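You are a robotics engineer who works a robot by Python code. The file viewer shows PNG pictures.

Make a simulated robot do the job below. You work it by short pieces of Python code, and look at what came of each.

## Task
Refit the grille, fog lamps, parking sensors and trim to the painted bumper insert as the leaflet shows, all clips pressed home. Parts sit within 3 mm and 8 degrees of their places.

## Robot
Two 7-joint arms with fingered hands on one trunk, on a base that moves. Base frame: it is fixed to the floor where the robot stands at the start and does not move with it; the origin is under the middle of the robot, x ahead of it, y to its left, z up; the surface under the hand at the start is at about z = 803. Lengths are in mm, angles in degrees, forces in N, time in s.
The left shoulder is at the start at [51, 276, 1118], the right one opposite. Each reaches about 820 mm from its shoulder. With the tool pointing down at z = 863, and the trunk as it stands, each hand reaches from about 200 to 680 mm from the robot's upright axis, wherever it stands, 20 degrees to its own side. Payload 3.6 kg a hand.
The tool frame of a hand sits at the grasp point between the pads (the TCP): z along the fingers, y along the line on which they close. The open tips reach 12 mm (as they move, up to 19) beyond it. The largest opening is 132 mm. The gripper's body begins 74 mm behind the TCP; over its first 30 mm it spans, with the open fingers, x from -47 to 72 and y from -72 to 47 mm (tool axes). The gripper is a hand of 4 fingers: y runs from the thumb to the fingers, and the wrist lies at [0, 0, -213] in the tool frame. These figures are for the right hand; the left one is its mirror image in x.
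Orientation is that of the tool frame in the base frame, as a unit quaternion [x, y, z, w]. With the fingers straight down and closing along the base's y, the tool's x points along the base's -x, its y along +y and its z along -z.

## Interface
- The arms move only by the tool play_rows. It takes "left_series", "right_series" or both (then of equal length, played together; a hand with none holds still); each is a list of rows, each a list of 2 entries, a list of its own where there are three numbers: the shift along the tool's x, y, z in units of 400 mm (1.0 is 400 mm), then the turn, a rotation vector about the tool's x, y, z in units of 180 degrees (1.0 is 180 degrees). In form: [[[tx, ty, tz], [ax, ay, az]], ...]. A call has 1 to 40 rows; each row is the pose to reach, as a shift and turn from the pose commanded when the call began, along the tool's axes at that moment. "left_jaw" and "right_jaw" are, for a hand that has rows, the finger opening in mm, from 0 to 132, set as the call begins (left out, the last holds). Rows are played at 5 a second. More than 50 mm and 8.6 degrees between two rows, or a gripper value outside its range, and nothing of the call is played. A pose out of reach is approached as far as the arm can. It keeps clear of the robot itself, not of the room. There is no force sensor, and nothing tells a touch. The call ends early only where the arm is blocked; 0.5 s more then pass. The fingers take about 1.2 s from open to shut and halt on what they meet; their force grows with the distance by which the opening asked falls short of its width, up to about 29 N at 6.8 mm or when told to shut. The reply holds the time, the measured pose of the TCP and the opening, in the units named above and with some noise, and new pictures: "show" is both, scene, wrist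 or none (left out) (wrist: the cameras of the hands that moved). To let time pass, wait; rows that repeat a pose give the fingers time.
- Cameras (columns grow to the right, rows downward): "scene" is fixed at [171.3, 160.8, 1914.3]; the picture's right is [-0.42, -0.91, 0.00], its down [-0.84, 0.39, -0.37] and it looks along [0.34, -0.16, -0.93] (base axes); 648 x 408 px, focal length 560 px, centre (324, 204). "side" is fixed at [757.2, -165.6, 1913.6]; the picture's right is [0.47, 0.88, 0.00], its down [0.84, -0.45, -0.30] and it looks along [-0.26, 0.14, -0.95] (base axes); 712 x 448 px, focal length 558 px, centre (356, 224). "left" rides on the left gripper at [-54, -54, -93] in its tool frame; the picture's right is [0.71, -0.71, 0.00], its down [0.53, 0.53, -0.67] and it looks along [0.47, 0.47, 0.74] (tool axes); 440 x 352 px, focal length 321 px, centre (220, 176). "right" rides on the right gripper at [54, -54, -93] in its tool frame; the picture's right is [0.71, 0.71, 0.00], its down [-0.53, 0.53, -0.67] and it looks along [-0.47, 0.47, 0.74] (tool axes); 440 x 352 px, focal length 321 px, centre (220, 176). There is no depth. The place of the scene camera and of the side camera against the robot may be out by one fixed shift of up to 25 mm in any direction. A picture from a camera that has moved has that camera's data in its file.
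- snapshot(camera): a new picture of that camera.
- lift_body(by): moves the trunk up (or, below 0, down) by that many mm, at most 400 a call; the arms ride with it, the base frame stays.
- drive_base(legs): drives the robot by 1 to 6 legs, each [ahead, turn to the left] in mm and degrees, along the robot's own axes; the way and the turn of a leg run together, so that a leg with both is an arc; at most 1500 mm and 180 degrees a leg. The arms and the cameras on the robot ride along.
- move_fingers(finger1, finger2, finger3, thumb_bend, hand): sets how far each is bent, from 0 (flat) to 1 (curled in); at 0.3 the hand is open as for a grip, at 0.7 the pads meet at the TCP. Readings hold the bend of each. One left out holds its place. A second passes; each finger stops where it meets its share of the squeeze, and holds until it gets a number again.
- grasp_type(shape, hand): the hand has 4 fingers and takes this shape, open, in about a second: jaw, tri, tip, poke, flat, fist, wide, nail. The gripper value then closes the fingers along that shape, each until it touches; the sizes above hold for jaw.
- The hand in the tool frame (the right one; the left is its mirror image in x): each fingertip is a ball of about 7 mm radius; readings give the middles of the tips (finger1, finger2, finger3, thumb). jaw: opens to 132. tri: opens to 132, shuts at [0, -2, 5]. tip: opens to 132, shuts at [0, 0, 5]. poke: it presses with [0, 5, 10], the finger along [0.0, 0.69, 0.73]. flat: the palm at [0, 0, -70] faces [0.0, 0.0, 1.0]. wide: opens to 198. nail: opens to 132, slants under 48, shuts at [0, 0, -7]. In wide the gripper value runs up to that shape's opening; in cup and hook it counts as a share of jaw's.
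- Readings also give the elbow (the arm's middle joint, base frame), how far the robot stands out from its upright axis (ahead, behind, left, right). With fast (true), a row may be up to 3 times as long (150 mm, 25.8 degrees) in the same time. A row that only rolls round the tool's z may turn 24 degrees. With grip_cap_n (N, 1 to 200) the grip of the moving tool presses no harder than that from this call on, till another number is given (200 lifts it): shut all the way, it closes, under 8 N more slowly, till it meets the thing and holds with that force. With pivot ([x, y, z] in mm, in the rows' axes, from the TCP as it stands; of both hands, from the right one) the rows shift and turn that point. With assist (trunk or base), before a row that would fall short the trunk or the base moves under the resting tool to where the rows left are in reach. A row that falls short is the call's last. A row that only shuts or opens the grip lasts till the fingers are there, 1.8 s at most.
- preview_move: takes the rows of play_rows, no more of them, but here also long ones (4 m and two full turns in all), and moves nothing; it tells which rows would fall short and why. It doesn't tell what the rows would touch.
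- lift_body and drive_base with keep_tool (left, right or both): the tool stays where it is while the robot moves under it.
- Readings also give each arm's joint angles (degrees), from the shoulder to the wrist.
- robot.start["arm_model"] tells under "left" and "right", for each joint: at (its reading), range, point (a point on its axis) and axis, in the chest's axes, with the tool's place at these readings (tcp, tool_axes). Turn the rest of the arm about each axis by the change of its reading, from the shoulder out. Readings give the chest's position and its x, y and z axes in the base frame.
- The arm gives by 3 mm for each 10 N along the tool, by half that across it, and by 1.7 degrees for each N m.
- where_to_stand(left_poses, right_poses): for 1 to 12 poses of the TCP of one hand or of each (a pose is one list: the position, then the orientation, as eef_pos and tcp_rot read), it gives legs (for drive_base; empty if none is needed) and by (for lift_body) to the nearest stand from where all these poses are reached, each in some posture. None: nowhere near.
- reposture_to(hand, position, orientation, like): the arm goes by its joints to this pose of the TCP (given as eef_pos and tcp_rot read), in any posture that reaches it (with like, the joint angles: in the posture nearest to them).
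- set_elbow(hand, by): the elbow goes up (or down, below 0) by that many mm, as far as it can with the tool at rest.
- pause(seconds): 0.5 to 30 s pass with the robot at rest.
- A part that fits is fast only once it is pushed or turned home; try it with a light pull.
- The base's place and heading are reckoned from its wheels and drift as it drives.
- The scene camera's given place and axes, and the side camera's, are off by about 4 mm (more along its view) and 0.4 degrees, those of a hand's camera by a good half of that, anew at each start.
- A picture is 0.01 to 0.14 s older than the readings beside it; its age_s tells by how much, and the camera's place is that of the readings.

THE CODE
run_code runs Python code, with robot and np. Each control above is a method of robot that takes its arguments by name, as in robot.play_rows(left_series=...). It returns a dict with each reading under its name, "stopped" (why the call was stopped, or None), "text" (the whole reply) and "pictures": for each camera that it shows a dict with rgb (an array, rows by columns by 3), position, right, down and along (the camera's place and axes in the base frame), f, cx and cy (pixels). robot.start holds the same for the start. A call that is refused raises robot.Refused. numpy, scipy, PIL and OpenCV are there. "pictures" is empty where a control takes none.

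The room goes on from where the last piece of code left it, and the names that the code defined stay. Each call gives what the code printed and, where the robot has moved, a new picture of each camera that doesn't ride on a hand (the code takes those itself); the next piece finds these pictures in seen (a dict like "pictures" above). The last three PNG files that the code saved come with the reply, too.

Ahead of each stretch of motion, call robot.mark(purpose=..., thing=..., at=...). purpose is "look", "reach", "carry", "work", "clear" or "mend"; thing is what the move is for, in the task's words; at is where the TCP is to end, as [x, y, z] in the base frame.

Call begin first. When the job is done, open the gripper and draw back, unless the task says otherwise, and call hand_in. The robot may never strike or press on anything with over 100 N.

Request:
begin()

```text
The code runs in /workdir/runs/start0.
t: 0.0
left_eef_pos: [463.1, 127.4, 1067.2]
left_tcp_rot: [0.0, 1.0, 0.0, 0.0]
left_width: 131.8
left_shape: jaw
left_bend: [0.3, 0.3, 0.3, 0.3]
left_fingertips: [[-74.1, -0.4, 5.0], [-0.2, 73.8, 4.4], [73.1, 0.5, 5.6], [0.4, -72.9, 4.9]]
left_joint angles: [95.3, 42.8, -55.2, 89.8, -80.1, 110.0, -19.9]
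left_elbow: [342.4, 371.1, 1179.9]
right_eef_pos: [484.4, -284.1, 1028.1]
right_tcp_rot: [0.0, 1.0, 0.0, -0.001]
right_width: 131.8
right_shape: jaw
right_bend: [0.3, 0.3, 0.3, 0.3]
right_fingertips: [[71.7, -0.4, 5.3], [-0.2, 71.9, 4.9], [-72.4, 0.2, 4.8], [0.1, -73.0, 4.5]]
right_joint angles: [76.5, 57.9, -41.2, 93.8, 91.0, -115.2, -38.6]
right_elbow: [299.8, -471.0, 1118.1]
trunk travel left (down, up): [-375.0, 301.0]
robot x, y, heading: [1.5, 1.2, -0.0]
stands out: [565.0, 250.0, 442.0, 546.0]
chest position: [11.8, -0.2, 1097.5]
chest axes: [[0.9987, 0.0001, -0.0503], [-0.0001, 1.0, 0.0], [0.0503, 0.0, 0.9987]]
at 0 s; pictures: scene, side
```

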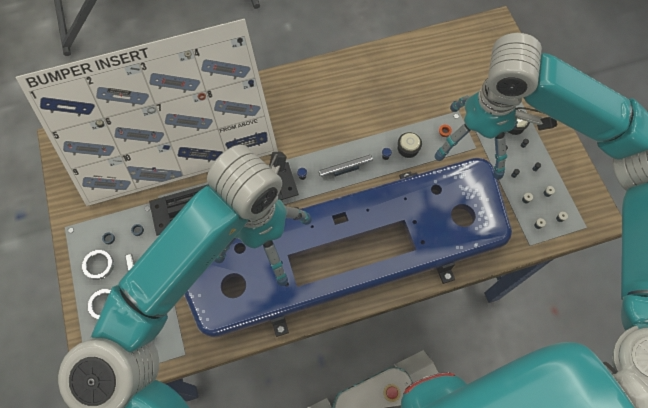

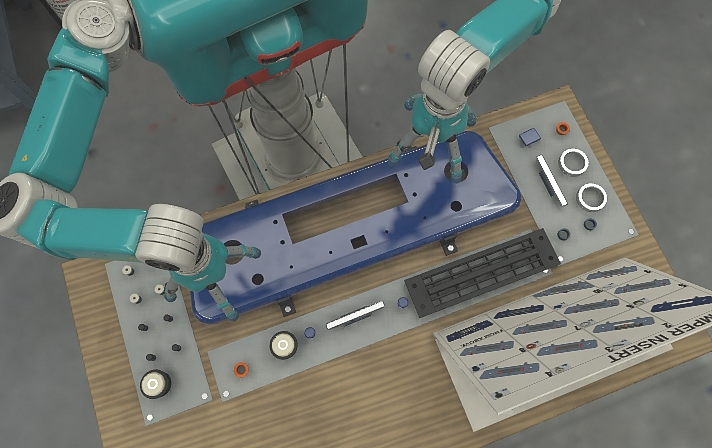

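```python
from PIL import Image
import cv2, os, json
print(os.getcwd())
print(robot.start.keys())
print(robot.start['arm_model'])
P={}
for c in ['scene','side','left','right']:
    r=robot.snapshot(camera=c)
    print(r['text'][:600])
    P[c]=r['pictures'][c]
    print({k:v for k,v in P[c].items() if k!='rgb'})
def save(rgb,name,s=1,box=None):
    if box is not None:
        x0,y0,x1,y1=box
        rgb=rgb[y0:y1,x0:x1]
    im=cv2.resize(rgb,None,fx=s,fy=s,interpolation=cv2.INTER_CUBIC)
    Image.fromarray(im).save(name)
save(P['scene']['rgb'],'a.png',5,(10,10,290,215))
save(P['left']['rgb'],'b.png',2)
save(P['right']['rgb'],'c.png',2)
```

```text
/workdir/runs/start0
dict_keys(['stopped', 'text', 't', 'left_eef_pos', 'left_tcp_rot', 'left_width', 'left_shape', 'left_bend', 'left_fingertips', 'left_joint angles', 'left_elbow', 'right_eef_pos', 'right_tcp_rot', 'right_width', 'right_shape', 'right_bend', 'right_fingertips', 'right_joint angles', 'right_elbow', 'trunk travel left (down, up)', 'robot x, y, heading', 'stands out', 'chest position', 'chest axes', 'pictures', 'arm_model'])
{'left': {'at': [95.34, 42.76, -55.16, 89.76, -80.09, 109.97, -19.94], 'range': [[-66.0, 170.0], [-23.0, 147.0], [-147.0, 147.0], [2.0, 144.0], [-164.0, 164.0], [-115.0, 115.0], [-172.0, 172.0]], 'point': [[18.8, 214.6, 1.5], [38.8, 276.1, 22.5], [122.8, 312.4, 42.0], [327.7, 371.2, 98.0], [381.7, 301.2, 136.9], [441.1, 128.2, 206.9], [443.8, 128.2, 152.0]], 'axis': [[0.0003, -0.9553, -0.2955], [-0.094, -0.2942, 0.9511], [-0.8979, -0.3875, -0.2086], [0.3228, -0.2576, -0.9107], [-0.303, 0.8835, -0.3573], [0.9388, 0.3411, 0.0473], [-0.0503, 0.0, 0.9987]], 'slides': [False, False, False, False, False, False, False], 'tcp': [451.8, 128.2, -5.7], 'tool_axes': [[-0.9987, 0.0, -0.0503], [0.0, 1.0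, 0.0], [0.0503, 0.0, -0.9987]]}, 'right': {'at': [76.48, 57.88, -41.18, 93.83, 90.97, -115.22, -38.61], 'range': [[-66.0, 170.0], [-23.0, 147.0], [-147.0, 147.0], [2.0, 144.0], [-164.0, 164.0], [-115.0, 115.0], [-172.0, 172.0]], 'point': [[18.8, -214.6, 1.5], [38.3, -278.0, 16.2], [107.3, -341.2, 18.5], [285.6, -469.4, 37.1], [358.2, -422.6, 80.5], [464.4, -284.1, 169.3], [467.2, -284.1, 114.4]], 'axis': [[-0.0003, -0.9553, 0.2955], [-0.2327, -0.2873, -0.9291], [0.7372, -0.6753, 0.0242], [-0.3242, -0.3221, 0.8894], [0.5423, 0.7071, 0.4538], [0.7805, -0.6239, 0.0396], [0.0505, -0.0002, -0.9987]], 'slides': [False, False, False, False, False, False, False], 'tcp': [475.1, -284.1, -43.3], 'tool_axes': [[-0.9987, -0.0001, -0.0505], [-0.0001, 1.0, -0.0002], [0.0505, -0.0002, -0.9987]]}}
taken
{'position': array([ 171.3,  160.8, 1914.3]), 'right': array([-0.4227, -0.9062,  0.    ]), 'down': array([-0.8415,  0.3925, -0.3712]), 'along': array([ 0.3364, -0.1569, -0.9285]), 'f': 560.5, 'cx': 324.0, 'cy': 204.0, 'age_s': 0.062}
taken
{'position': array([ 757.2, -165.6, 1913.6]), 'right': array([0.4745, 0.8803, 0.    ]), 'down': array([ 0.8399, -0.4528, -0.2991]), 'along': array([-0.2633,  0.1419, -0.9542]), 'f': 558.4, 'cx': 356.0, 'cy': 224.0, 'age_s': 0.046}
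taken
{'position': array([ 516.8,   73.9, 1161.6]), 'right': array([-7.068e-01, -7.074e-01,  5.000e-04]), 'down': array([-0.5261,  0.5261,  0.6682]), 'along': array([-0.473,  0.472, -0.744]), 'f': 320.9, 'cx': 220.0, 'cy': 176.0, 'age_s': 0.033}
taken
{'position': array([ 432. , -337.9, 1121. ]), 'right': array([-7.061e-01,  7.081e-01, -5.000e-04]), 'down': array([0.5269, 0.526 , 0.6676]), 'along': array([ 0.473 ,  0.4711, -0.7445]), 'f': 320.9, 'cx': 220.0, 'cy': 176.0, 'age_s': 0.024}
at 0 s; pictures: a.png, b.png, c.png
```

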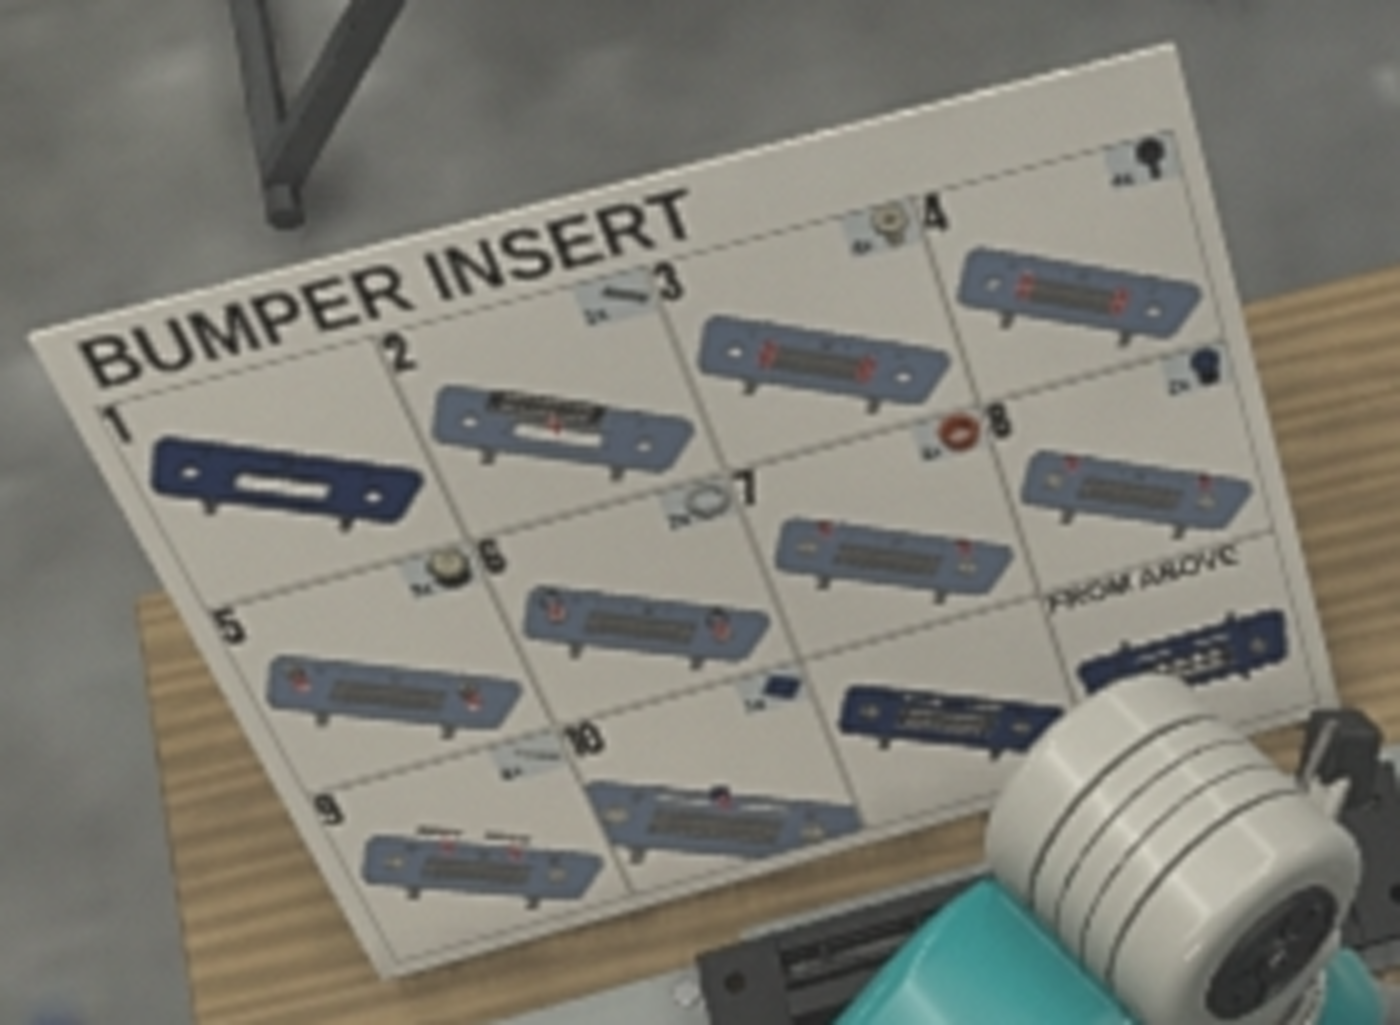

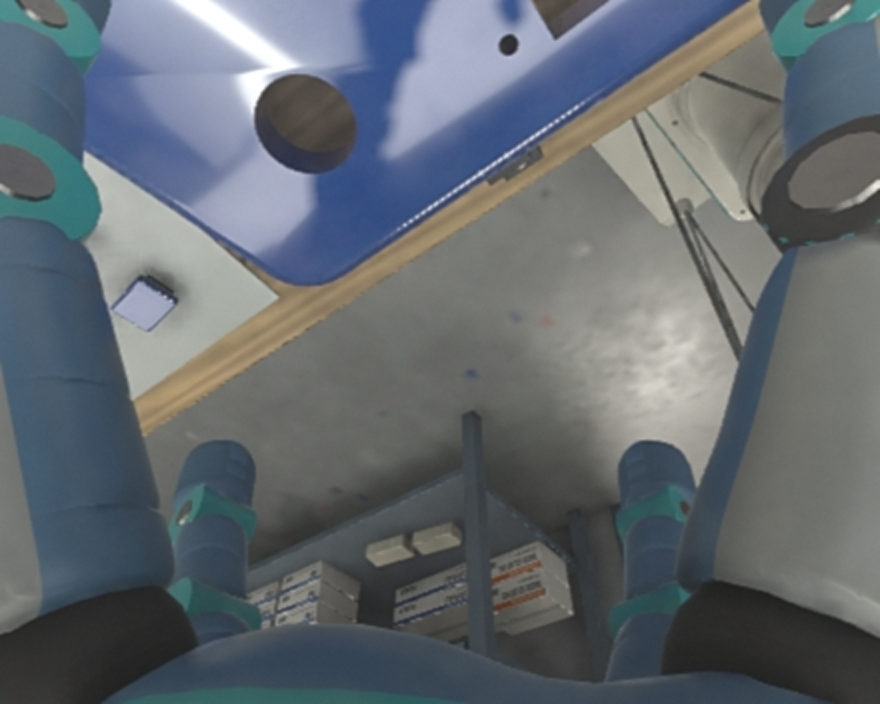

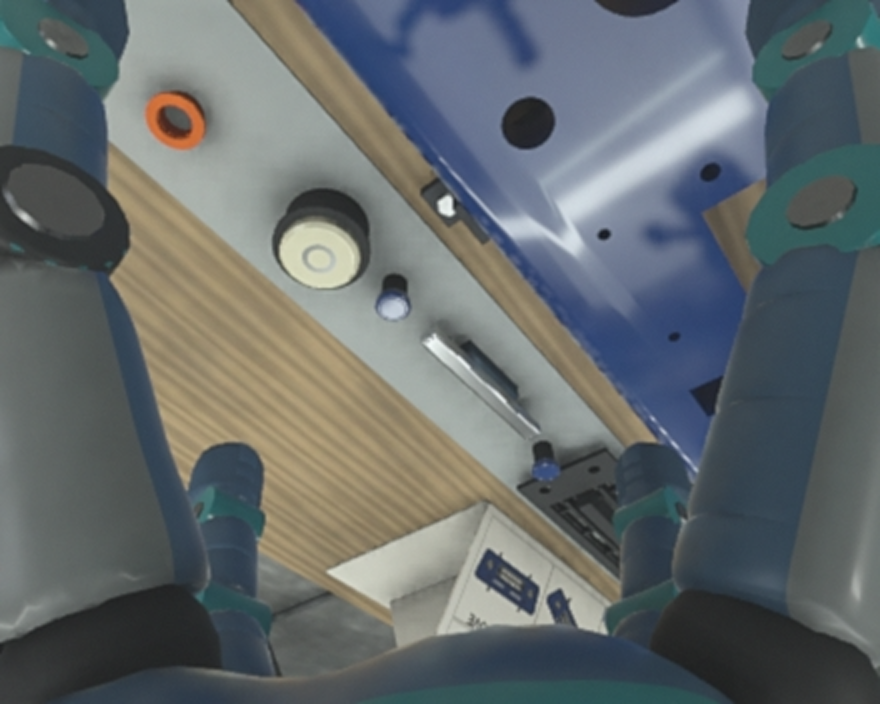

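```python
def avg(c,n=8):
    ims=[]
    for i in range(n):
        p=robot.snapshot(camera=c)['pictures'][c]
        ims.append(p['rgb'].astype(np.float32))
    q=dict(p); q['rgb']=np.clip(np.mean(ims,0),0,255).astype(np.uint8); q['f32']=np.mean(ims,0)
    print(c,'noise',np.std(np.array(ims),0).mean())
    return q
for c in ['scene','side','left','right']:
    P[c]=avg(c)
P0=dict(P)
save(P['side']['rgb'],'a.png',5,(400,80,660,330))
save(P['side']['rgb'],'b.png',5,(100,220,430,440))
save(P['scene']['rgb'],'c.png',5,(280,90,600,300))
```

```text
scene noise 0.6908879
side noise 0.69145787
left noise 4.5459743
right noise 4.334163
at 0 s; pictures: a.png, b.png, c.png
```

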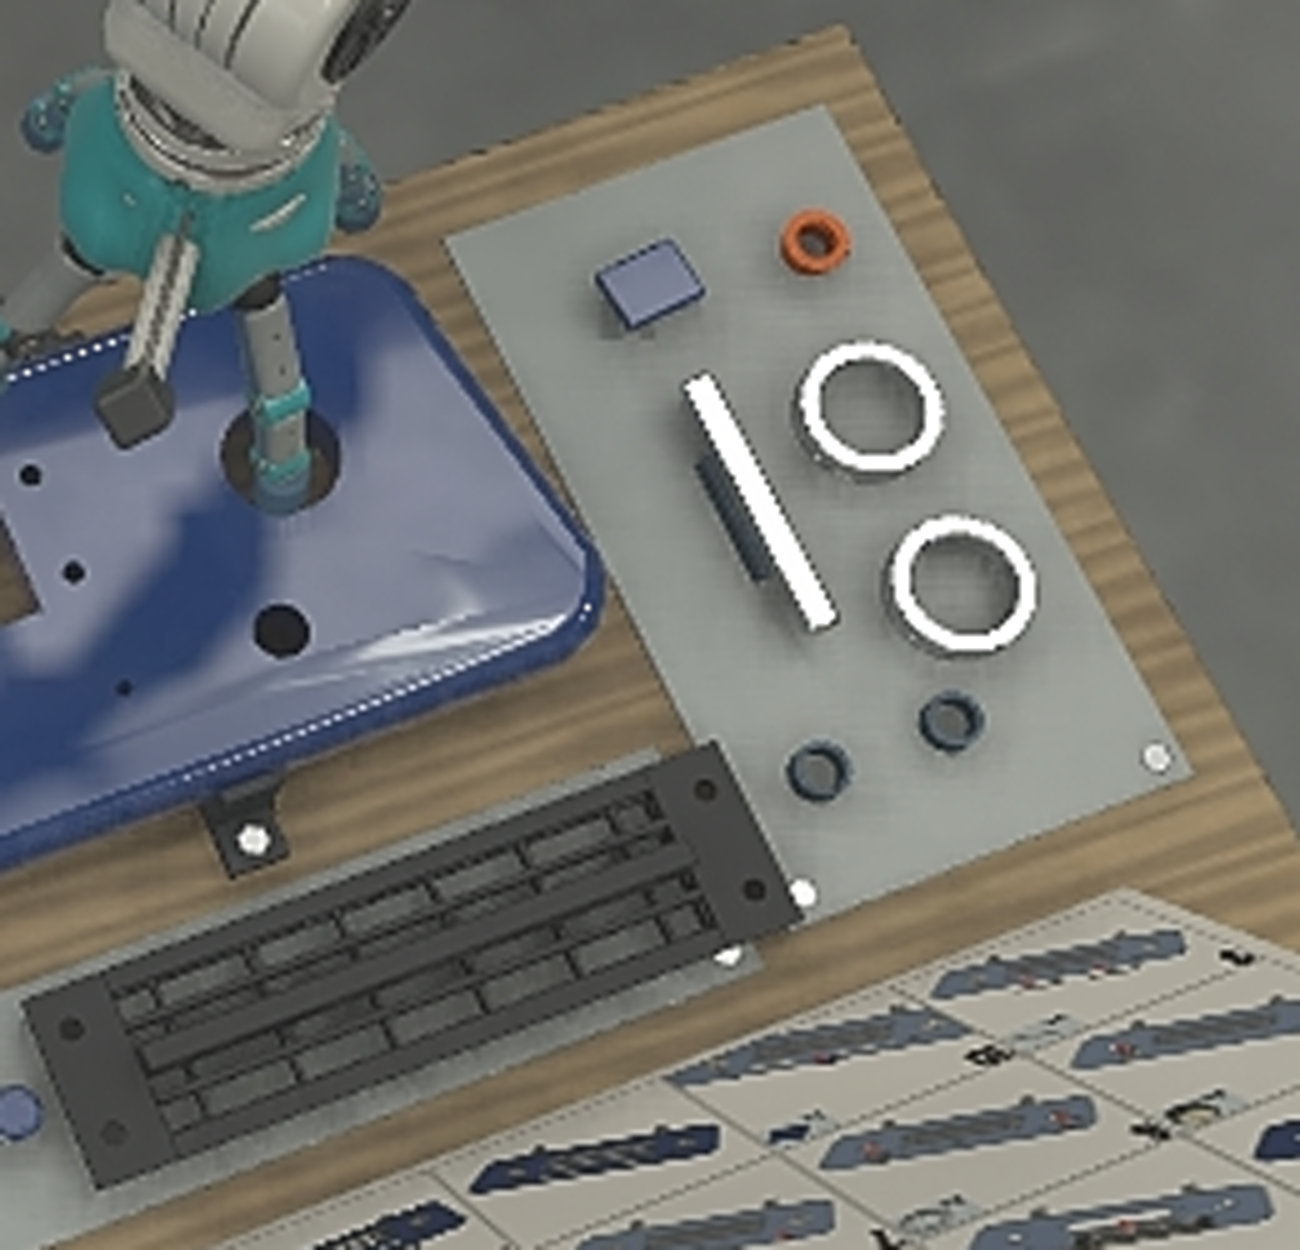

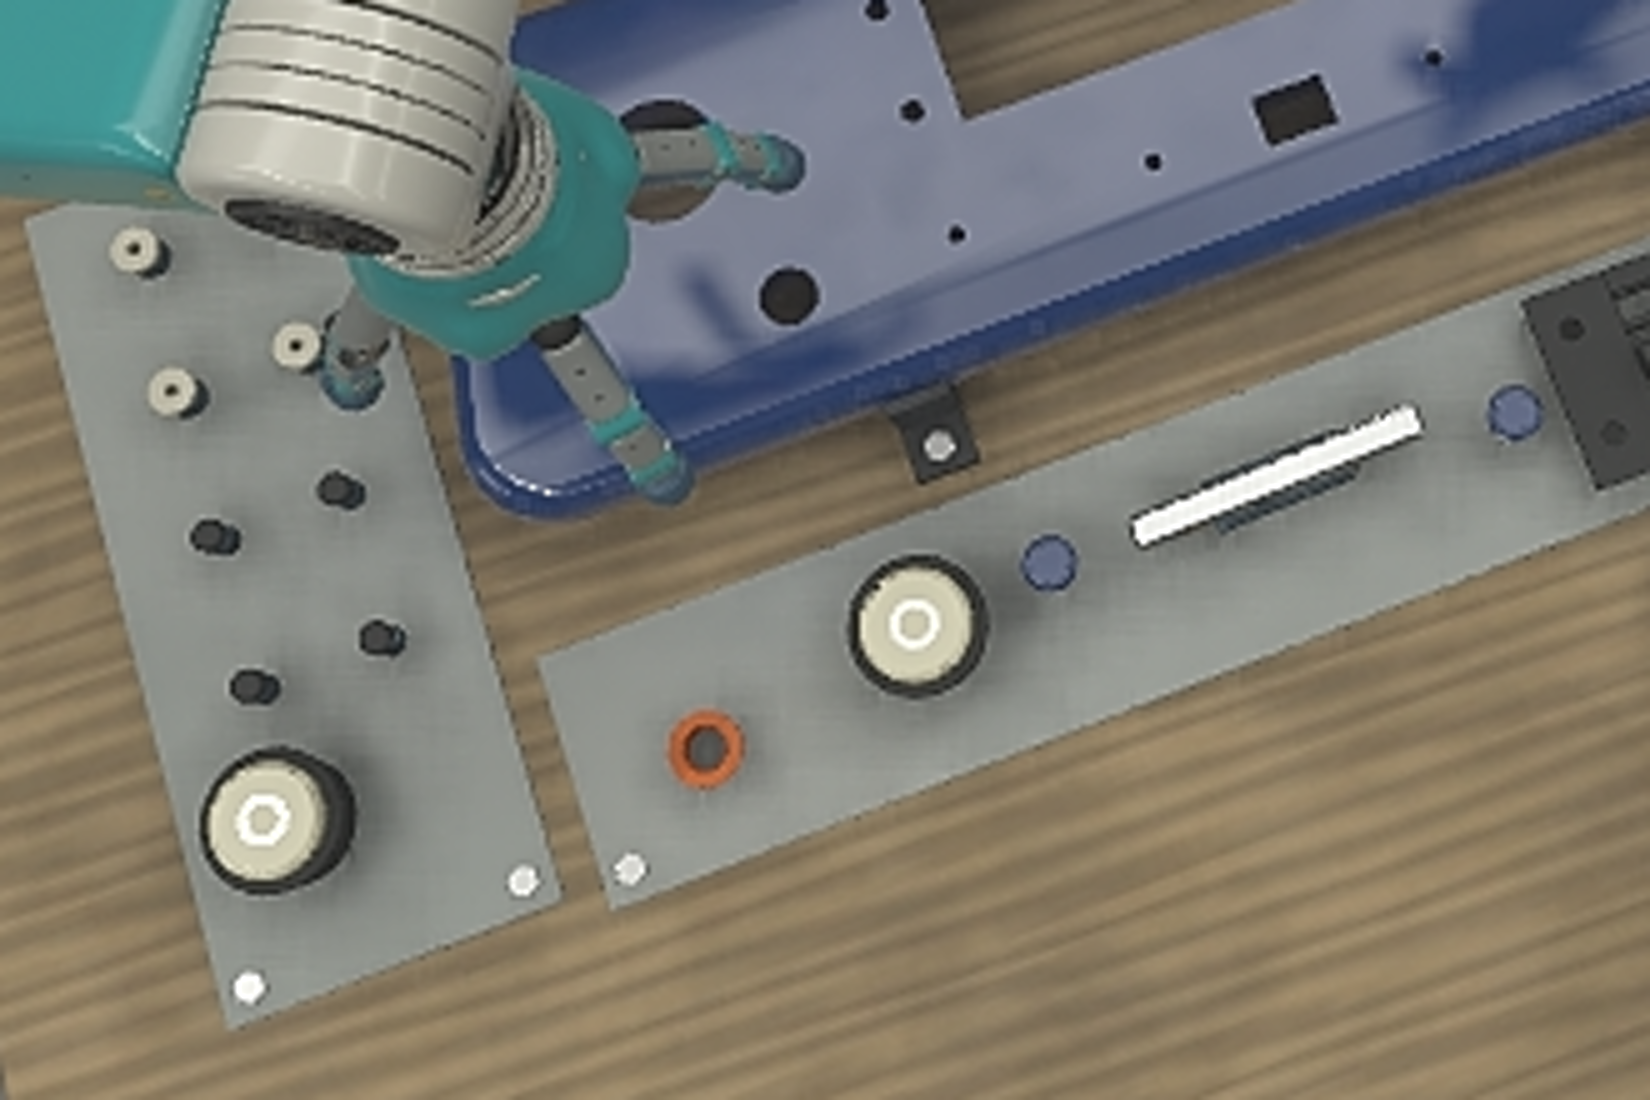

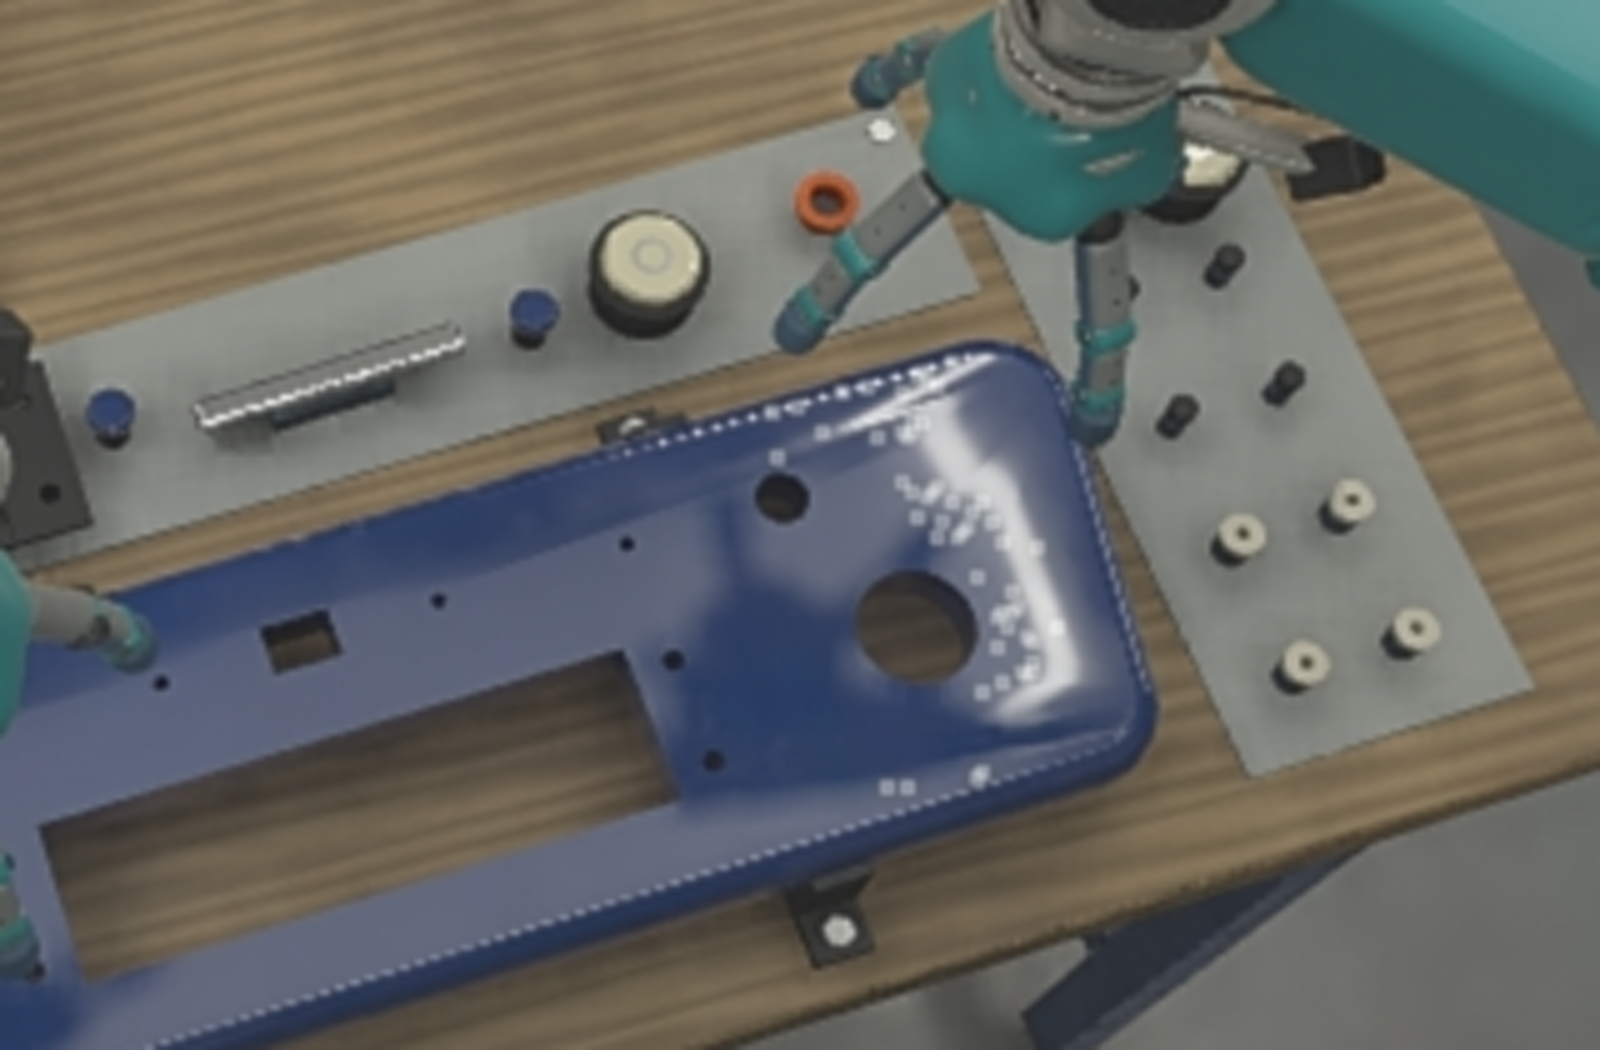

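```python
src=np.float32([[28,335],[1172,42],[1338,705],[385,975]])/5+np.float32([10,10])-0.5
W,H=1600,1200
M=cv2.getPerspectiveTransform(src,np.float32([[0,0],[W,0],[W,H],[0,H]]))
P['scene']=avg('scene',24)
f=P['scene']['f32']
g=cv2.GaussianBlur(f,(0,0),0.9)
sh=np.clip(f+1.2*(f-g),0,255)
im=cv2.warpPerspective(sh.astype(np.float32),M,(W,H),flags=cv2.INTER_LANCZOS4)
im=np.clip(im*1.35,0,255).astype(np.uint8)
Image.fromarray(im).save('a.png')
save(P['right']['rgb'],'b.png',6,(60,30,320,260))
save(P['scene']['rgb'],'c.png',6,(50,190,250,380))
```

```text
scene noise 0.7416391
at 0 s; pictures: a.png, b.png, c.png
```

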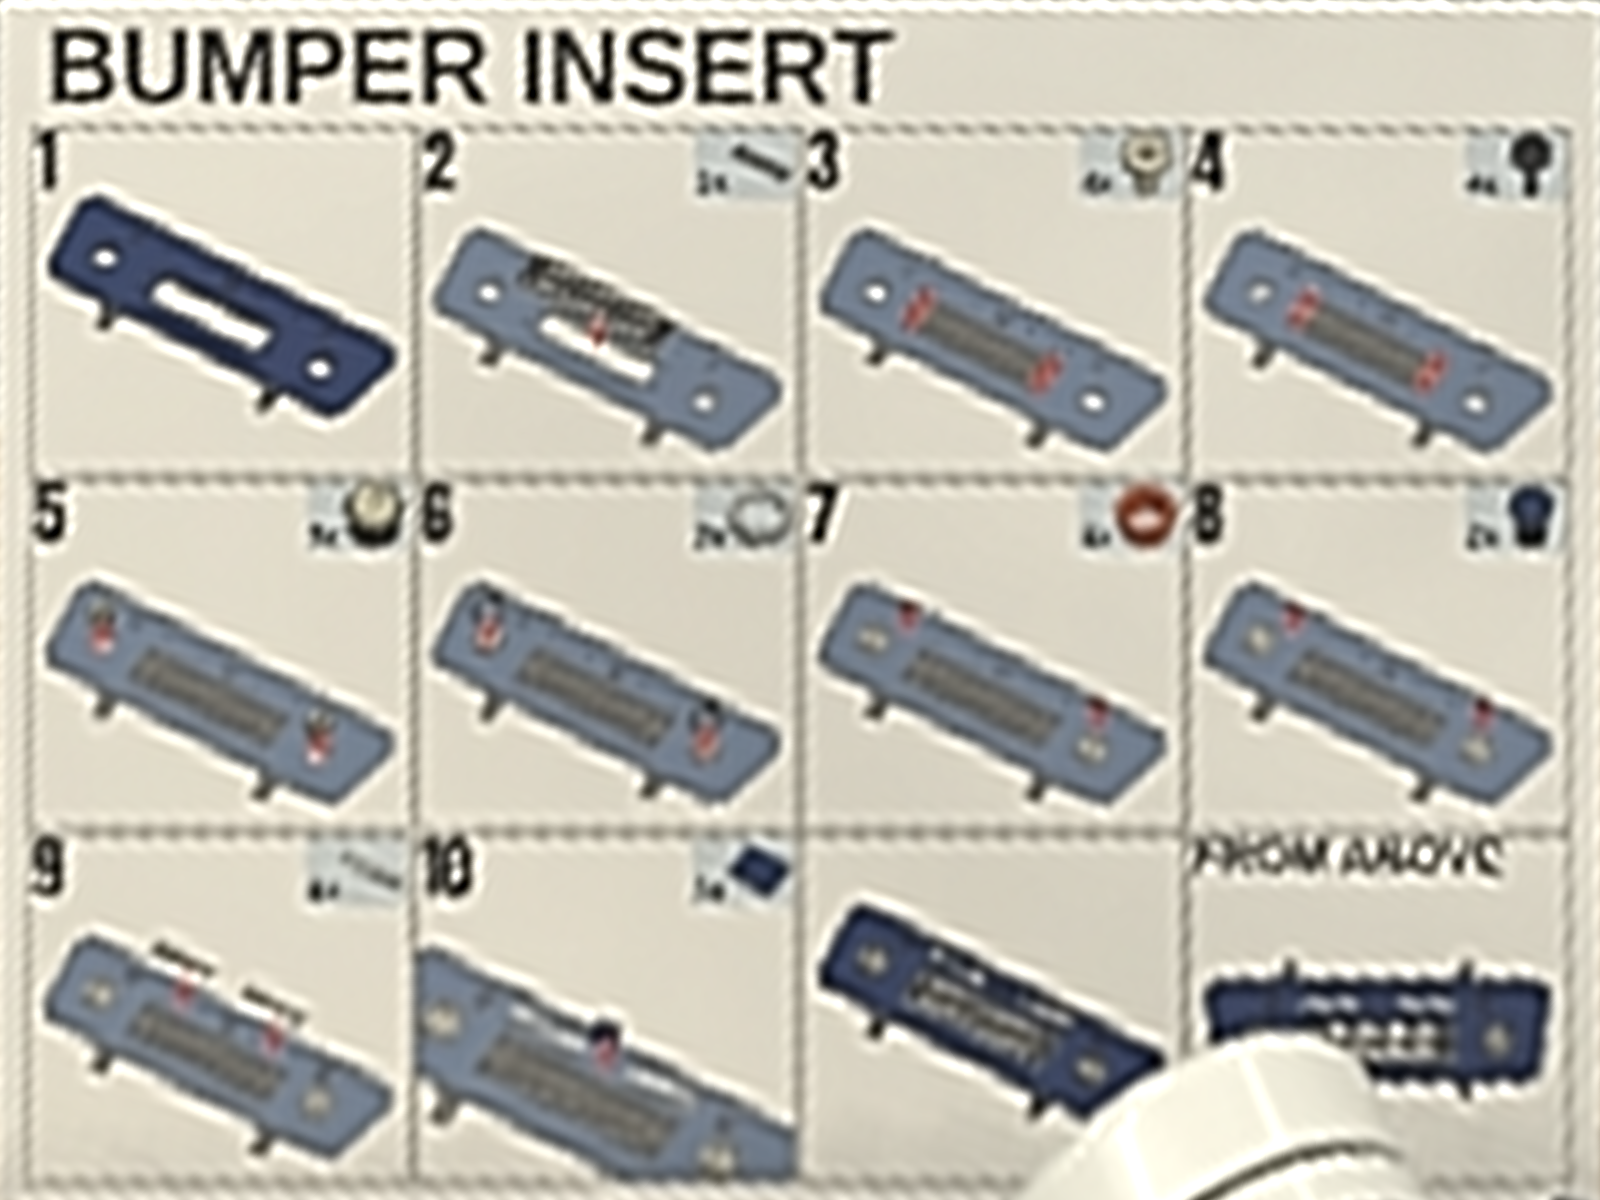

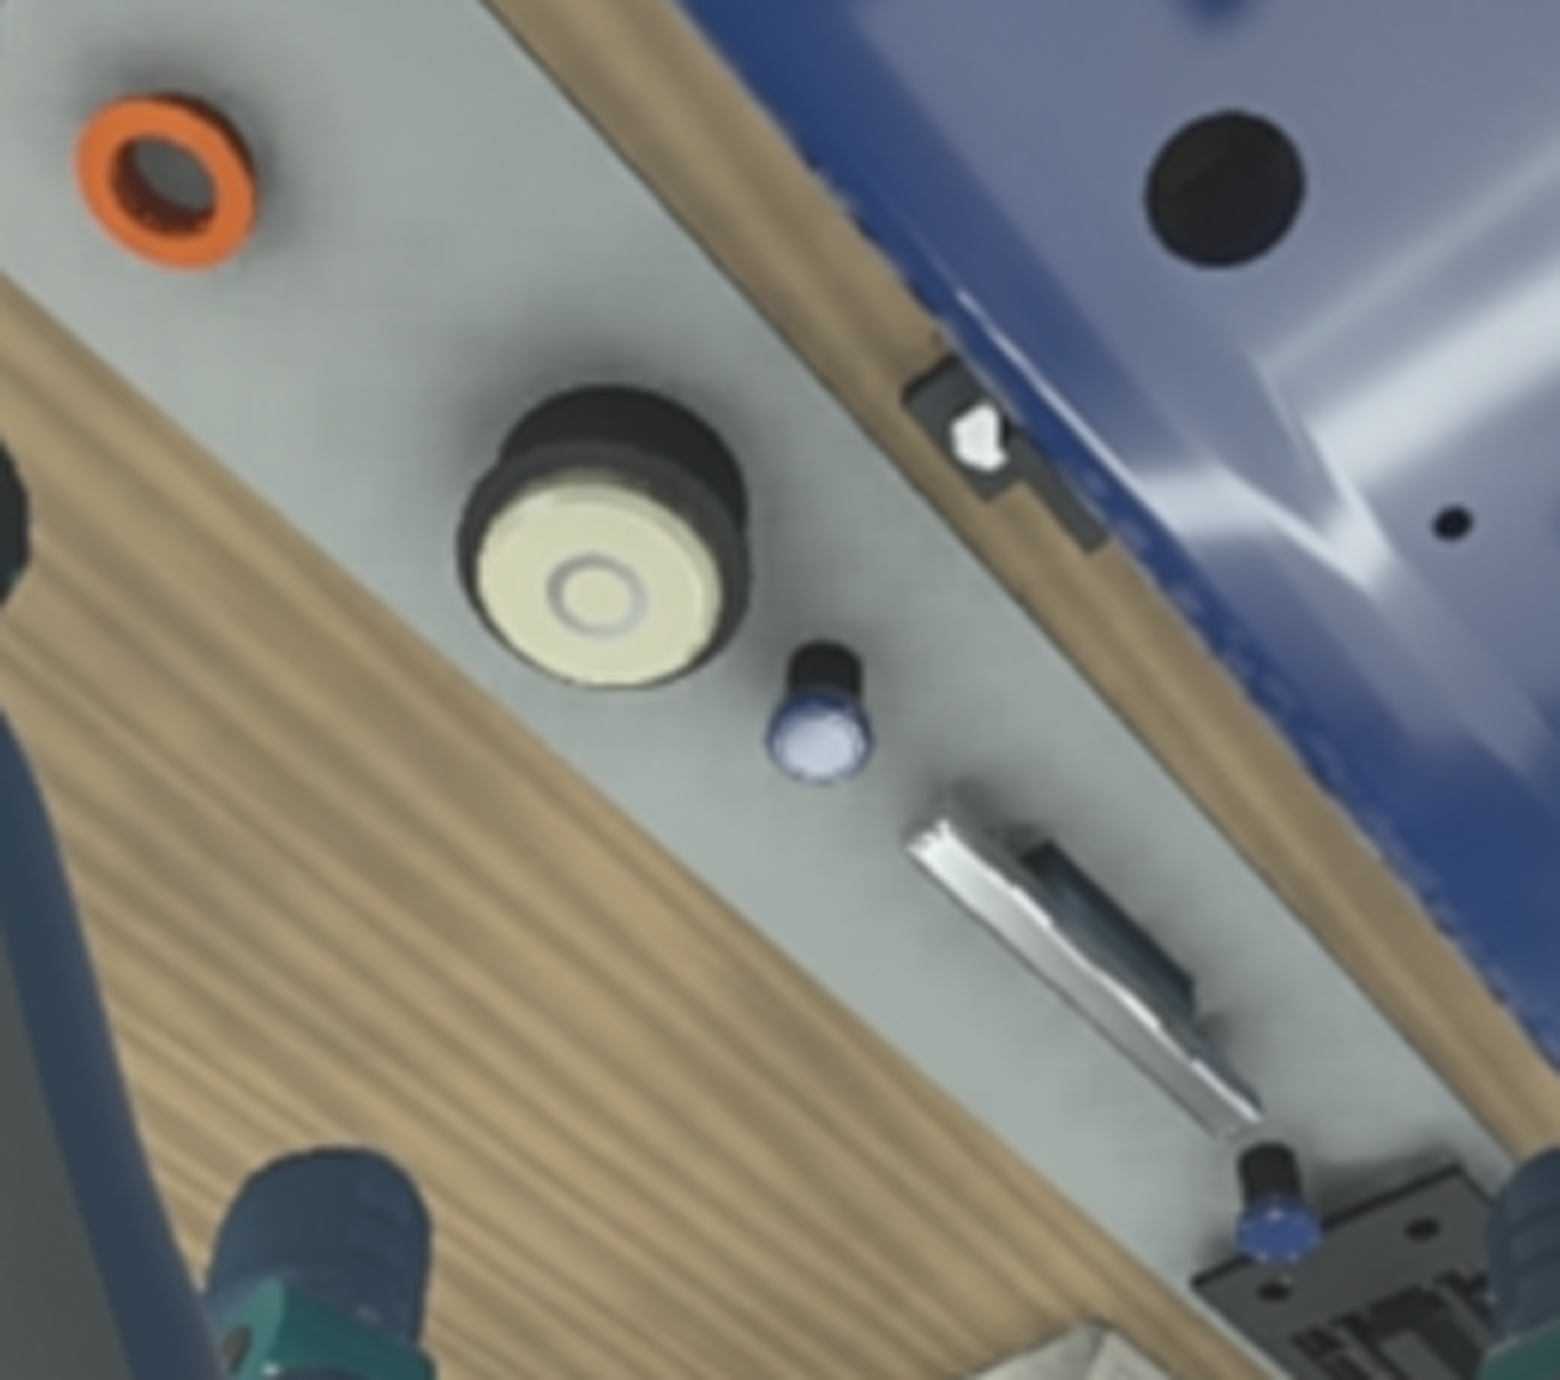

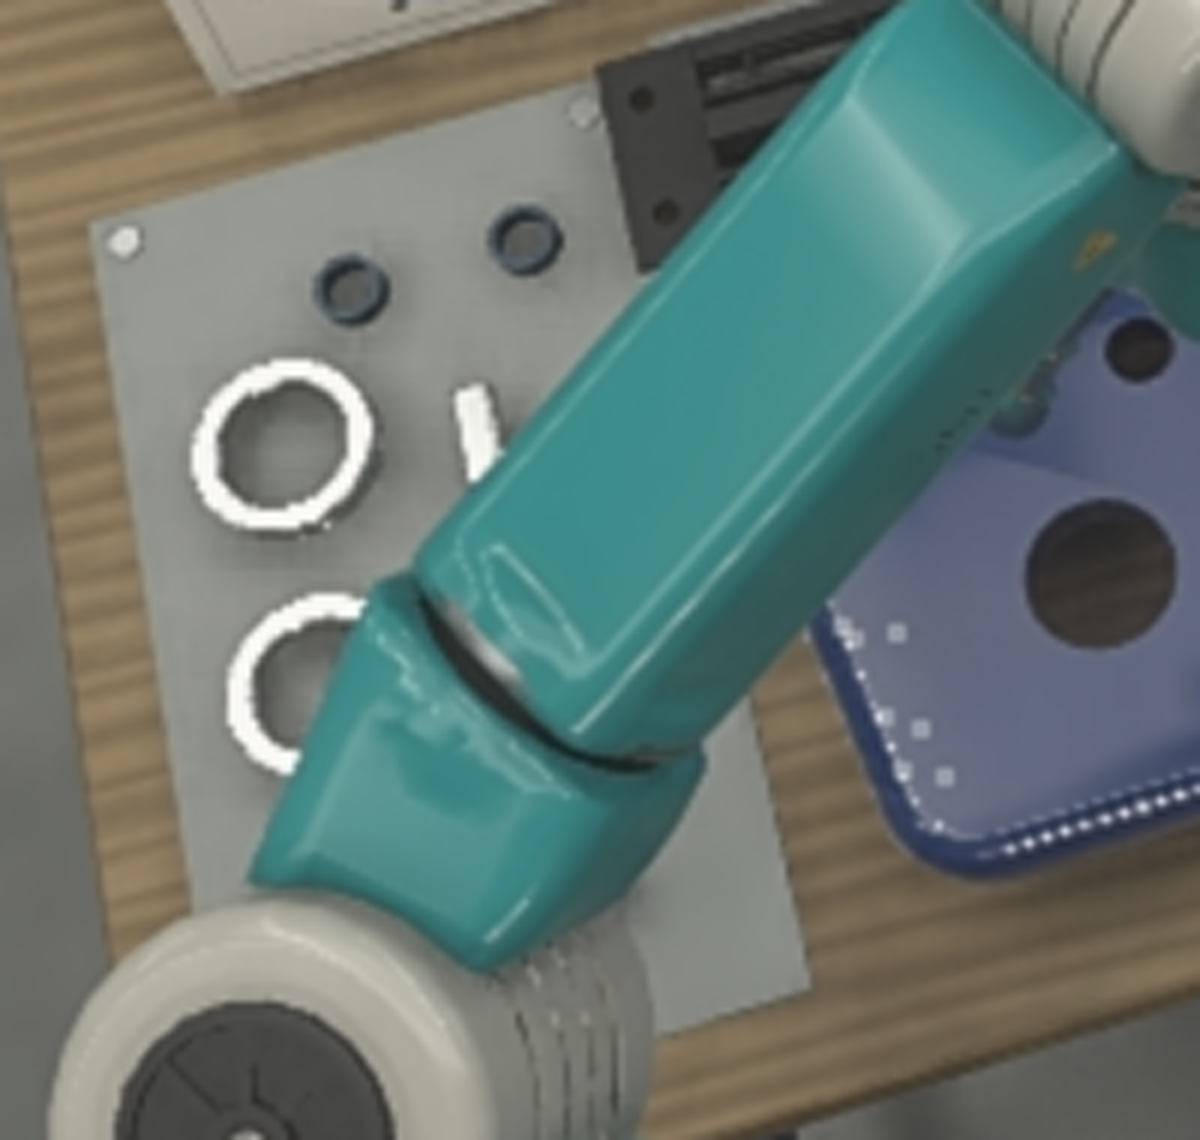

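```python
r=robot.snapshot(camera='right')
print(r.keys())
ps=[];ims=[];al=[]
for i in range(12):
    p=robot.snapshot(camera='right')['pictures']['right']
    ps.append(p['position']);ims.append(p['rgb'].astype(float));al.append(p['along'])
print(np.array(ps)); print(np.array(al))
print([round(i.mean(),1) for i in ims])
sd=np.std(np.array(ims),0).mean(2)
Image.fromarray(np.clip(sd*20,0,255).astype(np.uint8)).resize((880,704)).save('a.png')
print(robot.start['text'])
print([a for a in dir(robot) if not a.startswith('_')])
```

```text
dict_keys(['stopped', 'text', 'taken', 'pictures'])
[[ 432.  -337.9 1121. ]
 [ 432.  -337.9 1121. ]
 [ 432.  -337.9 1121. ]
 [ 432.  -337.9 1121. ]
 [ 432.  -337.9 1121. ]
 [ 432.  -337.9 1121. ]
 [ 432.  -337.9 1121. ]
 [ 432.  -337.9 1121. ]
 [ 432.  -337.9 1121. ]
 [ 432.  -337.9 1121. ]
 [ 432.  -337.9 1121. ]
 [ 432.  -337.9 1121. ]]
[[ 0.473   0.4711 -0.7445]
 [ 0.473   0.4711 -0.7445]
 [ 0.473   0.4711 -0.7445]
 [ 0.473   0.4711 -0.7445]
 [ 0.473   0.4711 -0.7445]
 [ 0.473   0.4711 -0.7445]
 [ 0.473   0.4711 -0.7445]
 [ 0.473   0.4711 -0.7445]
 [ 0.473   0.4711 -0.7445]
 [ 0.473   0.4711 -0.7445]
 [ 0.473   0.4711 -0.7445]
 [ 0.473   0.4711 -0.7445]]
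[np.float64(110.3), np.float64(104.0), np.float64(106.7), np.float64(103.0), np.float64(96.5), np.float64(104.0), np.float64(109.6), np.float64(109.2), np.float64(103.9), np.float64(99.2), np.float64(111.7), np.float64(96.4)]
t: 0.0
left_eef_pos: [463.1, 127.4, 1067.2]
left_tcp_rot: [0.0, 1.0, 0.0, 0.0]
left_width: 131.8
left_shape: jaw
left_bend: [0.3, 0.3, 0.3, 0.3]
left_fingertips: [[-74.1, -0.4, 5.0], [-0.2, 73.8, 4.4], [73.1, 0.5, 5.6], [0.4, -72.9, 4.9]]
left_joint angles: [95.3, 42.8, -55.2, 89.8, -80.1, 110.0, -19.9]
left_elbow: [342.4, 371.1, 1179.9]
right_eef_pos: [484.4, -284.1, 1028.1]
right_tcp_rot: [0.0, 1.0, 0.0, -0.001]
right_width: 131.8
right_shape: jaw
right_bend: [0.3, 0.3, 0.3, 0.3]
right_fingertips: [[71.7, -0.4, 5.3], [-0.2, 71.9, 4.9], [-72.4, 0.2, 4.8], [0.1, -73.0, 4.5]]
right_joint angles: [76.5, 57.9, -41.2, 93.8, 91.0, -115.2, -38.6]
right_elbow: [299.8, -471.0, 1118.1]
trunk travel left (down, up): [-375.0, 301.0]
robot x, y, heading: [1.5, 1.2, -0.0]
stands out: [565.0, 250.0, 442.0, 546.0]
chest position: [11.8, -0.2, 1097.5]
chest axes: [[0.9987, 0.0001, -0.0503], [-0.0001, 1.0, 0.0], [0.0503, 0.0, 0.9987]]
['Refused', 'start']
at 0 s; pictures: a.png
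```

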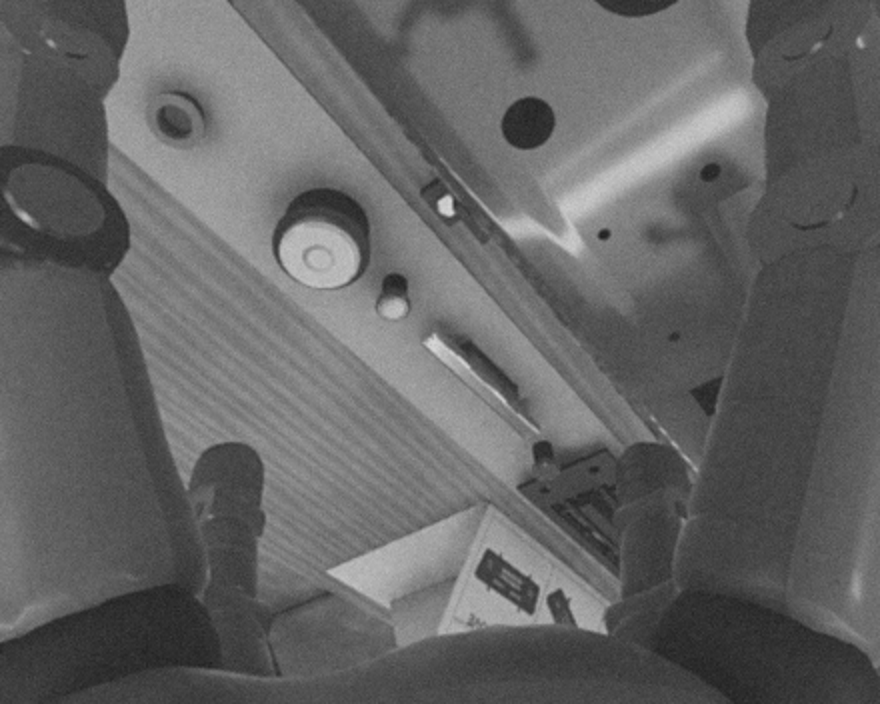

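```python
from scipy.spatial.transform import Rotation as Rot
from scipy.optimize import least_squares
from scipy.ndimage import map_coordinates, gaussian_filter
np.set_printoptions(precision=2,suppress=True,linewidth=160)
def camR(p):
    R=np.array([p['right'],p['down'],p['along']],float).T
    U,S,Vt=np.linalg.svd(R); return U@Vt
def proj(p,X):
    X=np.asarray(X,float); q=(X-p['position'])@camR(p)
    return np.stack([p['cx']+p['f']*q[...,0]/q[...,2],p['cy']+p['f']*q[...,1]/q[...,2]],-1)
def ray(p,uv):
    d=camR(p)@np.array([(uv[0]-p['cx'])/p['f'],(uv[1]-p['cy'])/p['f'],1]); return d/np.linalg.norm(d)
def onz(p,uv,z):
    d=ray(p,uv); return p['position']+d*(z-p['position'][2])/d[2]
def tri(obs):
    A=np.zeros((3,3));b=np.zeros(3)
    for p,uv in obs:
        d=ray(p,uv);M=np.eye(3)-np.outer(d,d);A+=M;b+=M@p['position']
    X=np.linalg.solve(A,b)
    return X,[np.round(proj(p,X)-uv,1).tolist() for p,uv in obs]
def Z(x0,y0,s): return lambda X,Y:np.array([x0+X/s,y0+Y/s])
sa=Z(400,80,5); sb=Z(100,220,5); cc=Z(280,90,5); cd=Z(50,190,6); rb=Z(60,30,6); r2=Z(0,0,2)
F0={
'hRn':dict(side=sb(877,9),scene=cc(713,761)),
'hRf':dict(side=sb(912,110),scene=cc(673,660),right=r2(710,172)),
'sRo':dict(side=sb(956,234),scene=cc(627,544),right=rb(1452,523)),
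'sRi':dict(side=sb(1153,161),scene=cc(438,600),right=r2(674,337)),
'sLi':dict(side=sb(1434,58),scene=cc(161,683)),
'senR':dict(side=sb(789,296),scene=cc(782,497),right=rb(1225,189)),
'senL':dict(side=sa(281,631),scene=cd(1139,350)),
'lampL':dict(side=sa(281,459),scene=cd(1101,573),left=r2(305,123)),
'hLn':dict(side=sa(30,475),left=r2(508,44)),
'tow':dict(side=sb(1296,110),scene=cc(301,642)),
'lamp1':dict(side=sb(914,623),scene=cc(651,256),right=rb(596,596)),
'ret1':dict(side=sb(706,749),scene=cc(827,201),right=rb(166,182)),
'sen1':dict(side=sb(1049,563),scene=cc(534,311),right=rb(820,742)),
'sen2':dict(side=sb(1515,413),scene=cc(111,411),right=rb(1278,1235)),
'riv1':dict(side=sb(134,249),scene=cc(1417,628)),
'riv2':dict(side=sb(171,391),scene=cc(1352,499)),
'riv3':dict(side=sb(296,346),scene=cc(1243,534)),
'pin1':dict(side=sb(208,536),scene=cc(1290,376)),
'pin2':dict(side=sb(335,490),scene=cc(1184,409)),
'pin3':dict(side=sb(248,687),scene=cc(1230,258)),
'mb1':dict(side=sb(630,869),scene=cc(881,130)),
'mbL1':dict(side=sa(1156,757),scene=cd(124,241)),
'mbL2':dict(side=sa(803,893),scene=cd(584,110)),
'gLn':dict(side=sa(705,790),scene=cd(666,212)),
'gLf':dict(side=sa(754,889),scene=cd(641,98)),
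'gRn':dict(side=sa(71,1029),scene=cc(50,493),right=rb(1422,1227)),
'gRf':dict(side=sa(114,1132),right=rb(1273,1291)),
'bez1':dict(side=sa(963,583),scene=cd(283,445)),
'cup1':dict(side=sa(951,720),scene=cd(351,289)),
'cup2':dict(side=sa(818,770),scene=cd(525,240)),
'cov':dict(side=sa(650,283),left=r2(145,303)),
'matc1':dict(side=sb(540,658),scene=cc(978,292)),
'matc2':dict(side=sa(443,240),scene=cd(810,985),left=r2(278,296)),
}
for k,v in F0.items():
    o=[(P[c],uv) for c,uv in v.items() if c in('scene','side')]
    s=k+' '
    if len(o)==2: s+=str(tri(o))
    if len(v)>len(o): s+='  all '+str(tri([(P[c],uv) for c,uv in v.items()]))
    print(s)
```

```text
hRn (array([ 393.65, -149.8 ,  883.6 ]), [[-1.3, -0.1], [-1.3, -0.0]])
hRf (array([ 436.61, -155.66,  883.59]), [[-1.3, -0.1], [-1.3, -0.0]])  all (array([ 437.46, -160.57,  865.01]), [[-2.2, 4.0], [-0.7, 1.8], [6.3, 3.3]])
sRo (array([ 487.87, -162.57,  882.78]), [[-1.4, -0.1], [-1.4, -0.0]])  all (array([ 488.99, -167.47,  865.1 ]), [[-2.4, 3.7], [-0.6, 1.9], [4.8, 3.7]])
sRi (array([498.17, -83.79, 883.16]), [[-1.3, -0.0], [-1.3, -0.1]])  all (array([499.82, -87.37, 863.27]), [[-2.1, 4.1], [-0.7, 2.1], [4.6, 3.2]])
sLi (array([513.1 ,  30.  , 883.17]), [[-1.5, -0.0], [-1.5, -0.1]])
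senR (array([ 479.5 , -228.31,  882.96]), [[-1.4, -0.1], [-1.4, -0.0]])  all (array([ 480.04, -233.96,  867.89]), [[-2.7, 3.2], [-0.4, 1.6], [5.0, 4.7]])
senL (array([532.09, 174.54, 882.49]), [[-1.7, 0.1], [-1.7, -0.2]])
lampL (array([469.79, 212.54, 881.71]), [[-1.7, 0.1], [-1.8, -0.2]])  all (array([472.05, 211.07, 869.5 ]), [[-2.8, 3.7], [-0.5, -0.1], [-1.9, 9.2]])
hLn   all (array([461.81,  98.76, 973.76]), [[1.1, 1.2], [4.3, 3.0]])
tow (array([505.76, -26.76, 882.28]), [[-1.7, -0.0], [-1.6, -0.1]])
lamp1 (array([ 606.98, -241.4 ,  860.14]), [[-1.3, -0.0], [-1.2, -0.0]])  all (array([ 608.34, -246.95,  844.29]), [[-2.6, 2.8], [-0.2, 2.0], [2.8, 4.2]])
ret1 (array([ 608.07, -332.25,  836.99]), [[-1.6, -0.1], [-1.4, 0.0]])  all (array([ 608.18, -337.52,  824.42]), [[-2.8, 1.7], [-0.5, 1.9], [1.6, 5.0]])
sen1 (array([ 609.48, -187.88,  849.09]), [[-1.4, -0.0], [-1.3, -0.0]])  all (array([ 611.35, -192.69,  832.54]), [[-2.5, 3.0], [-0.5, 1.9], [2.7, 3.4]])
sen2 (array([643.33,  -5.57, 848.7 ]), [[-1.6, -0.0], [-1.5, -0.2]])  all (array([646.94,  -7.51, 829.17]), [[-2.3, 3.7], [-1.0, 2.0], [2.7, 2.5]])
riv1 (array([ 330.56, -448.27,  845.05]), [[-1.6, -0.2], [-1.5, 0.1]])
riv2 (array([ 389.88, -456.15,  845.2 ]), [[-1.6, -0.1], [-1.5, 0.1]])
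riv3 (array([ 395.98, -407.37,  843.81]), [[-1.6, -0.1], [-1.5, 0.1]])
pin1 (array([ 448.5 , -464.11,  845.27]), [[-1.5, -0.1], [-1.4, 0.1]])
pin2 (array([ 454.77, -415.54,  844.24]), [[-1.7, -0.1], [-1.5, 0.1]])
pin3 (array([ 507.41, -472.34,  843.94]), [[-1.6, -0.1], [-1.4, 0.1]])
mb1 (array([ 632.89, -376.49,  827.58]), [[-1.4, -0.0], [-1.2, 0.1]])
mbL1 (array([734.69, 475.69, 828.  ]), [[-2.2, 0.2], [-2.1, -0.4]])
mbL2 (array([713.77, 317.69, 828.17]), [[-2.0, 0.1], [-1.9, -0.4]])
gLn (array([660.66, 302.48, 839.57]), [[-1.9, 0.1], [-1.8, -0.3]])
gLf (array([703.8 , 296.67, 839.7 ]), [[-1.9, 0.1], [-1.7, -0.3]])
gRn (array([624.09,  31.45, 838.74]), [[-1.6, -0.0], [-1.5, -0.2]])  all (array([627.79,  30.09, 817.05]), [[-2.3, 4.0], [-1.0, 2.2], [2.8, 2.6]])
gRf   all (array([671.21,  28.88, 811.17]), [[-0.7, 3.5], [4.3, 0.5]])
bez1 (array([637.14, 444.37, 839.05]), [[-2.2, 0.2], [-2.2, -0.4]])
cup1 (array([682.7 , 409.21, 833.02]), [[-2.1, 0.2], [-2.0, -0.4]])
cup2 (array([674.65, 350.26, 832.48]), [[-1.9, 0.1], [-1.9, -0.3]])
cov   all (array([458.78, 434.48, 788.31]), [[0.5, 3.6], [2.9, 4.8]])
matc1 (array([ 545.81, -375.55,  824.42]), [[-1.5, -0.1], [-1.3, 0.1]])
matc2 (array([401.12, 346.61, 828.2 ]), [[-1.6, 0.1], [-1.9, -0.2]])  all (array([402.28, 349.37, 808.06]), [[-2.4, 4.3], [-1.0, 1.1], [-0.9, 5.7]])
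at 0 s; pictures: none, as the robot has not moved
```

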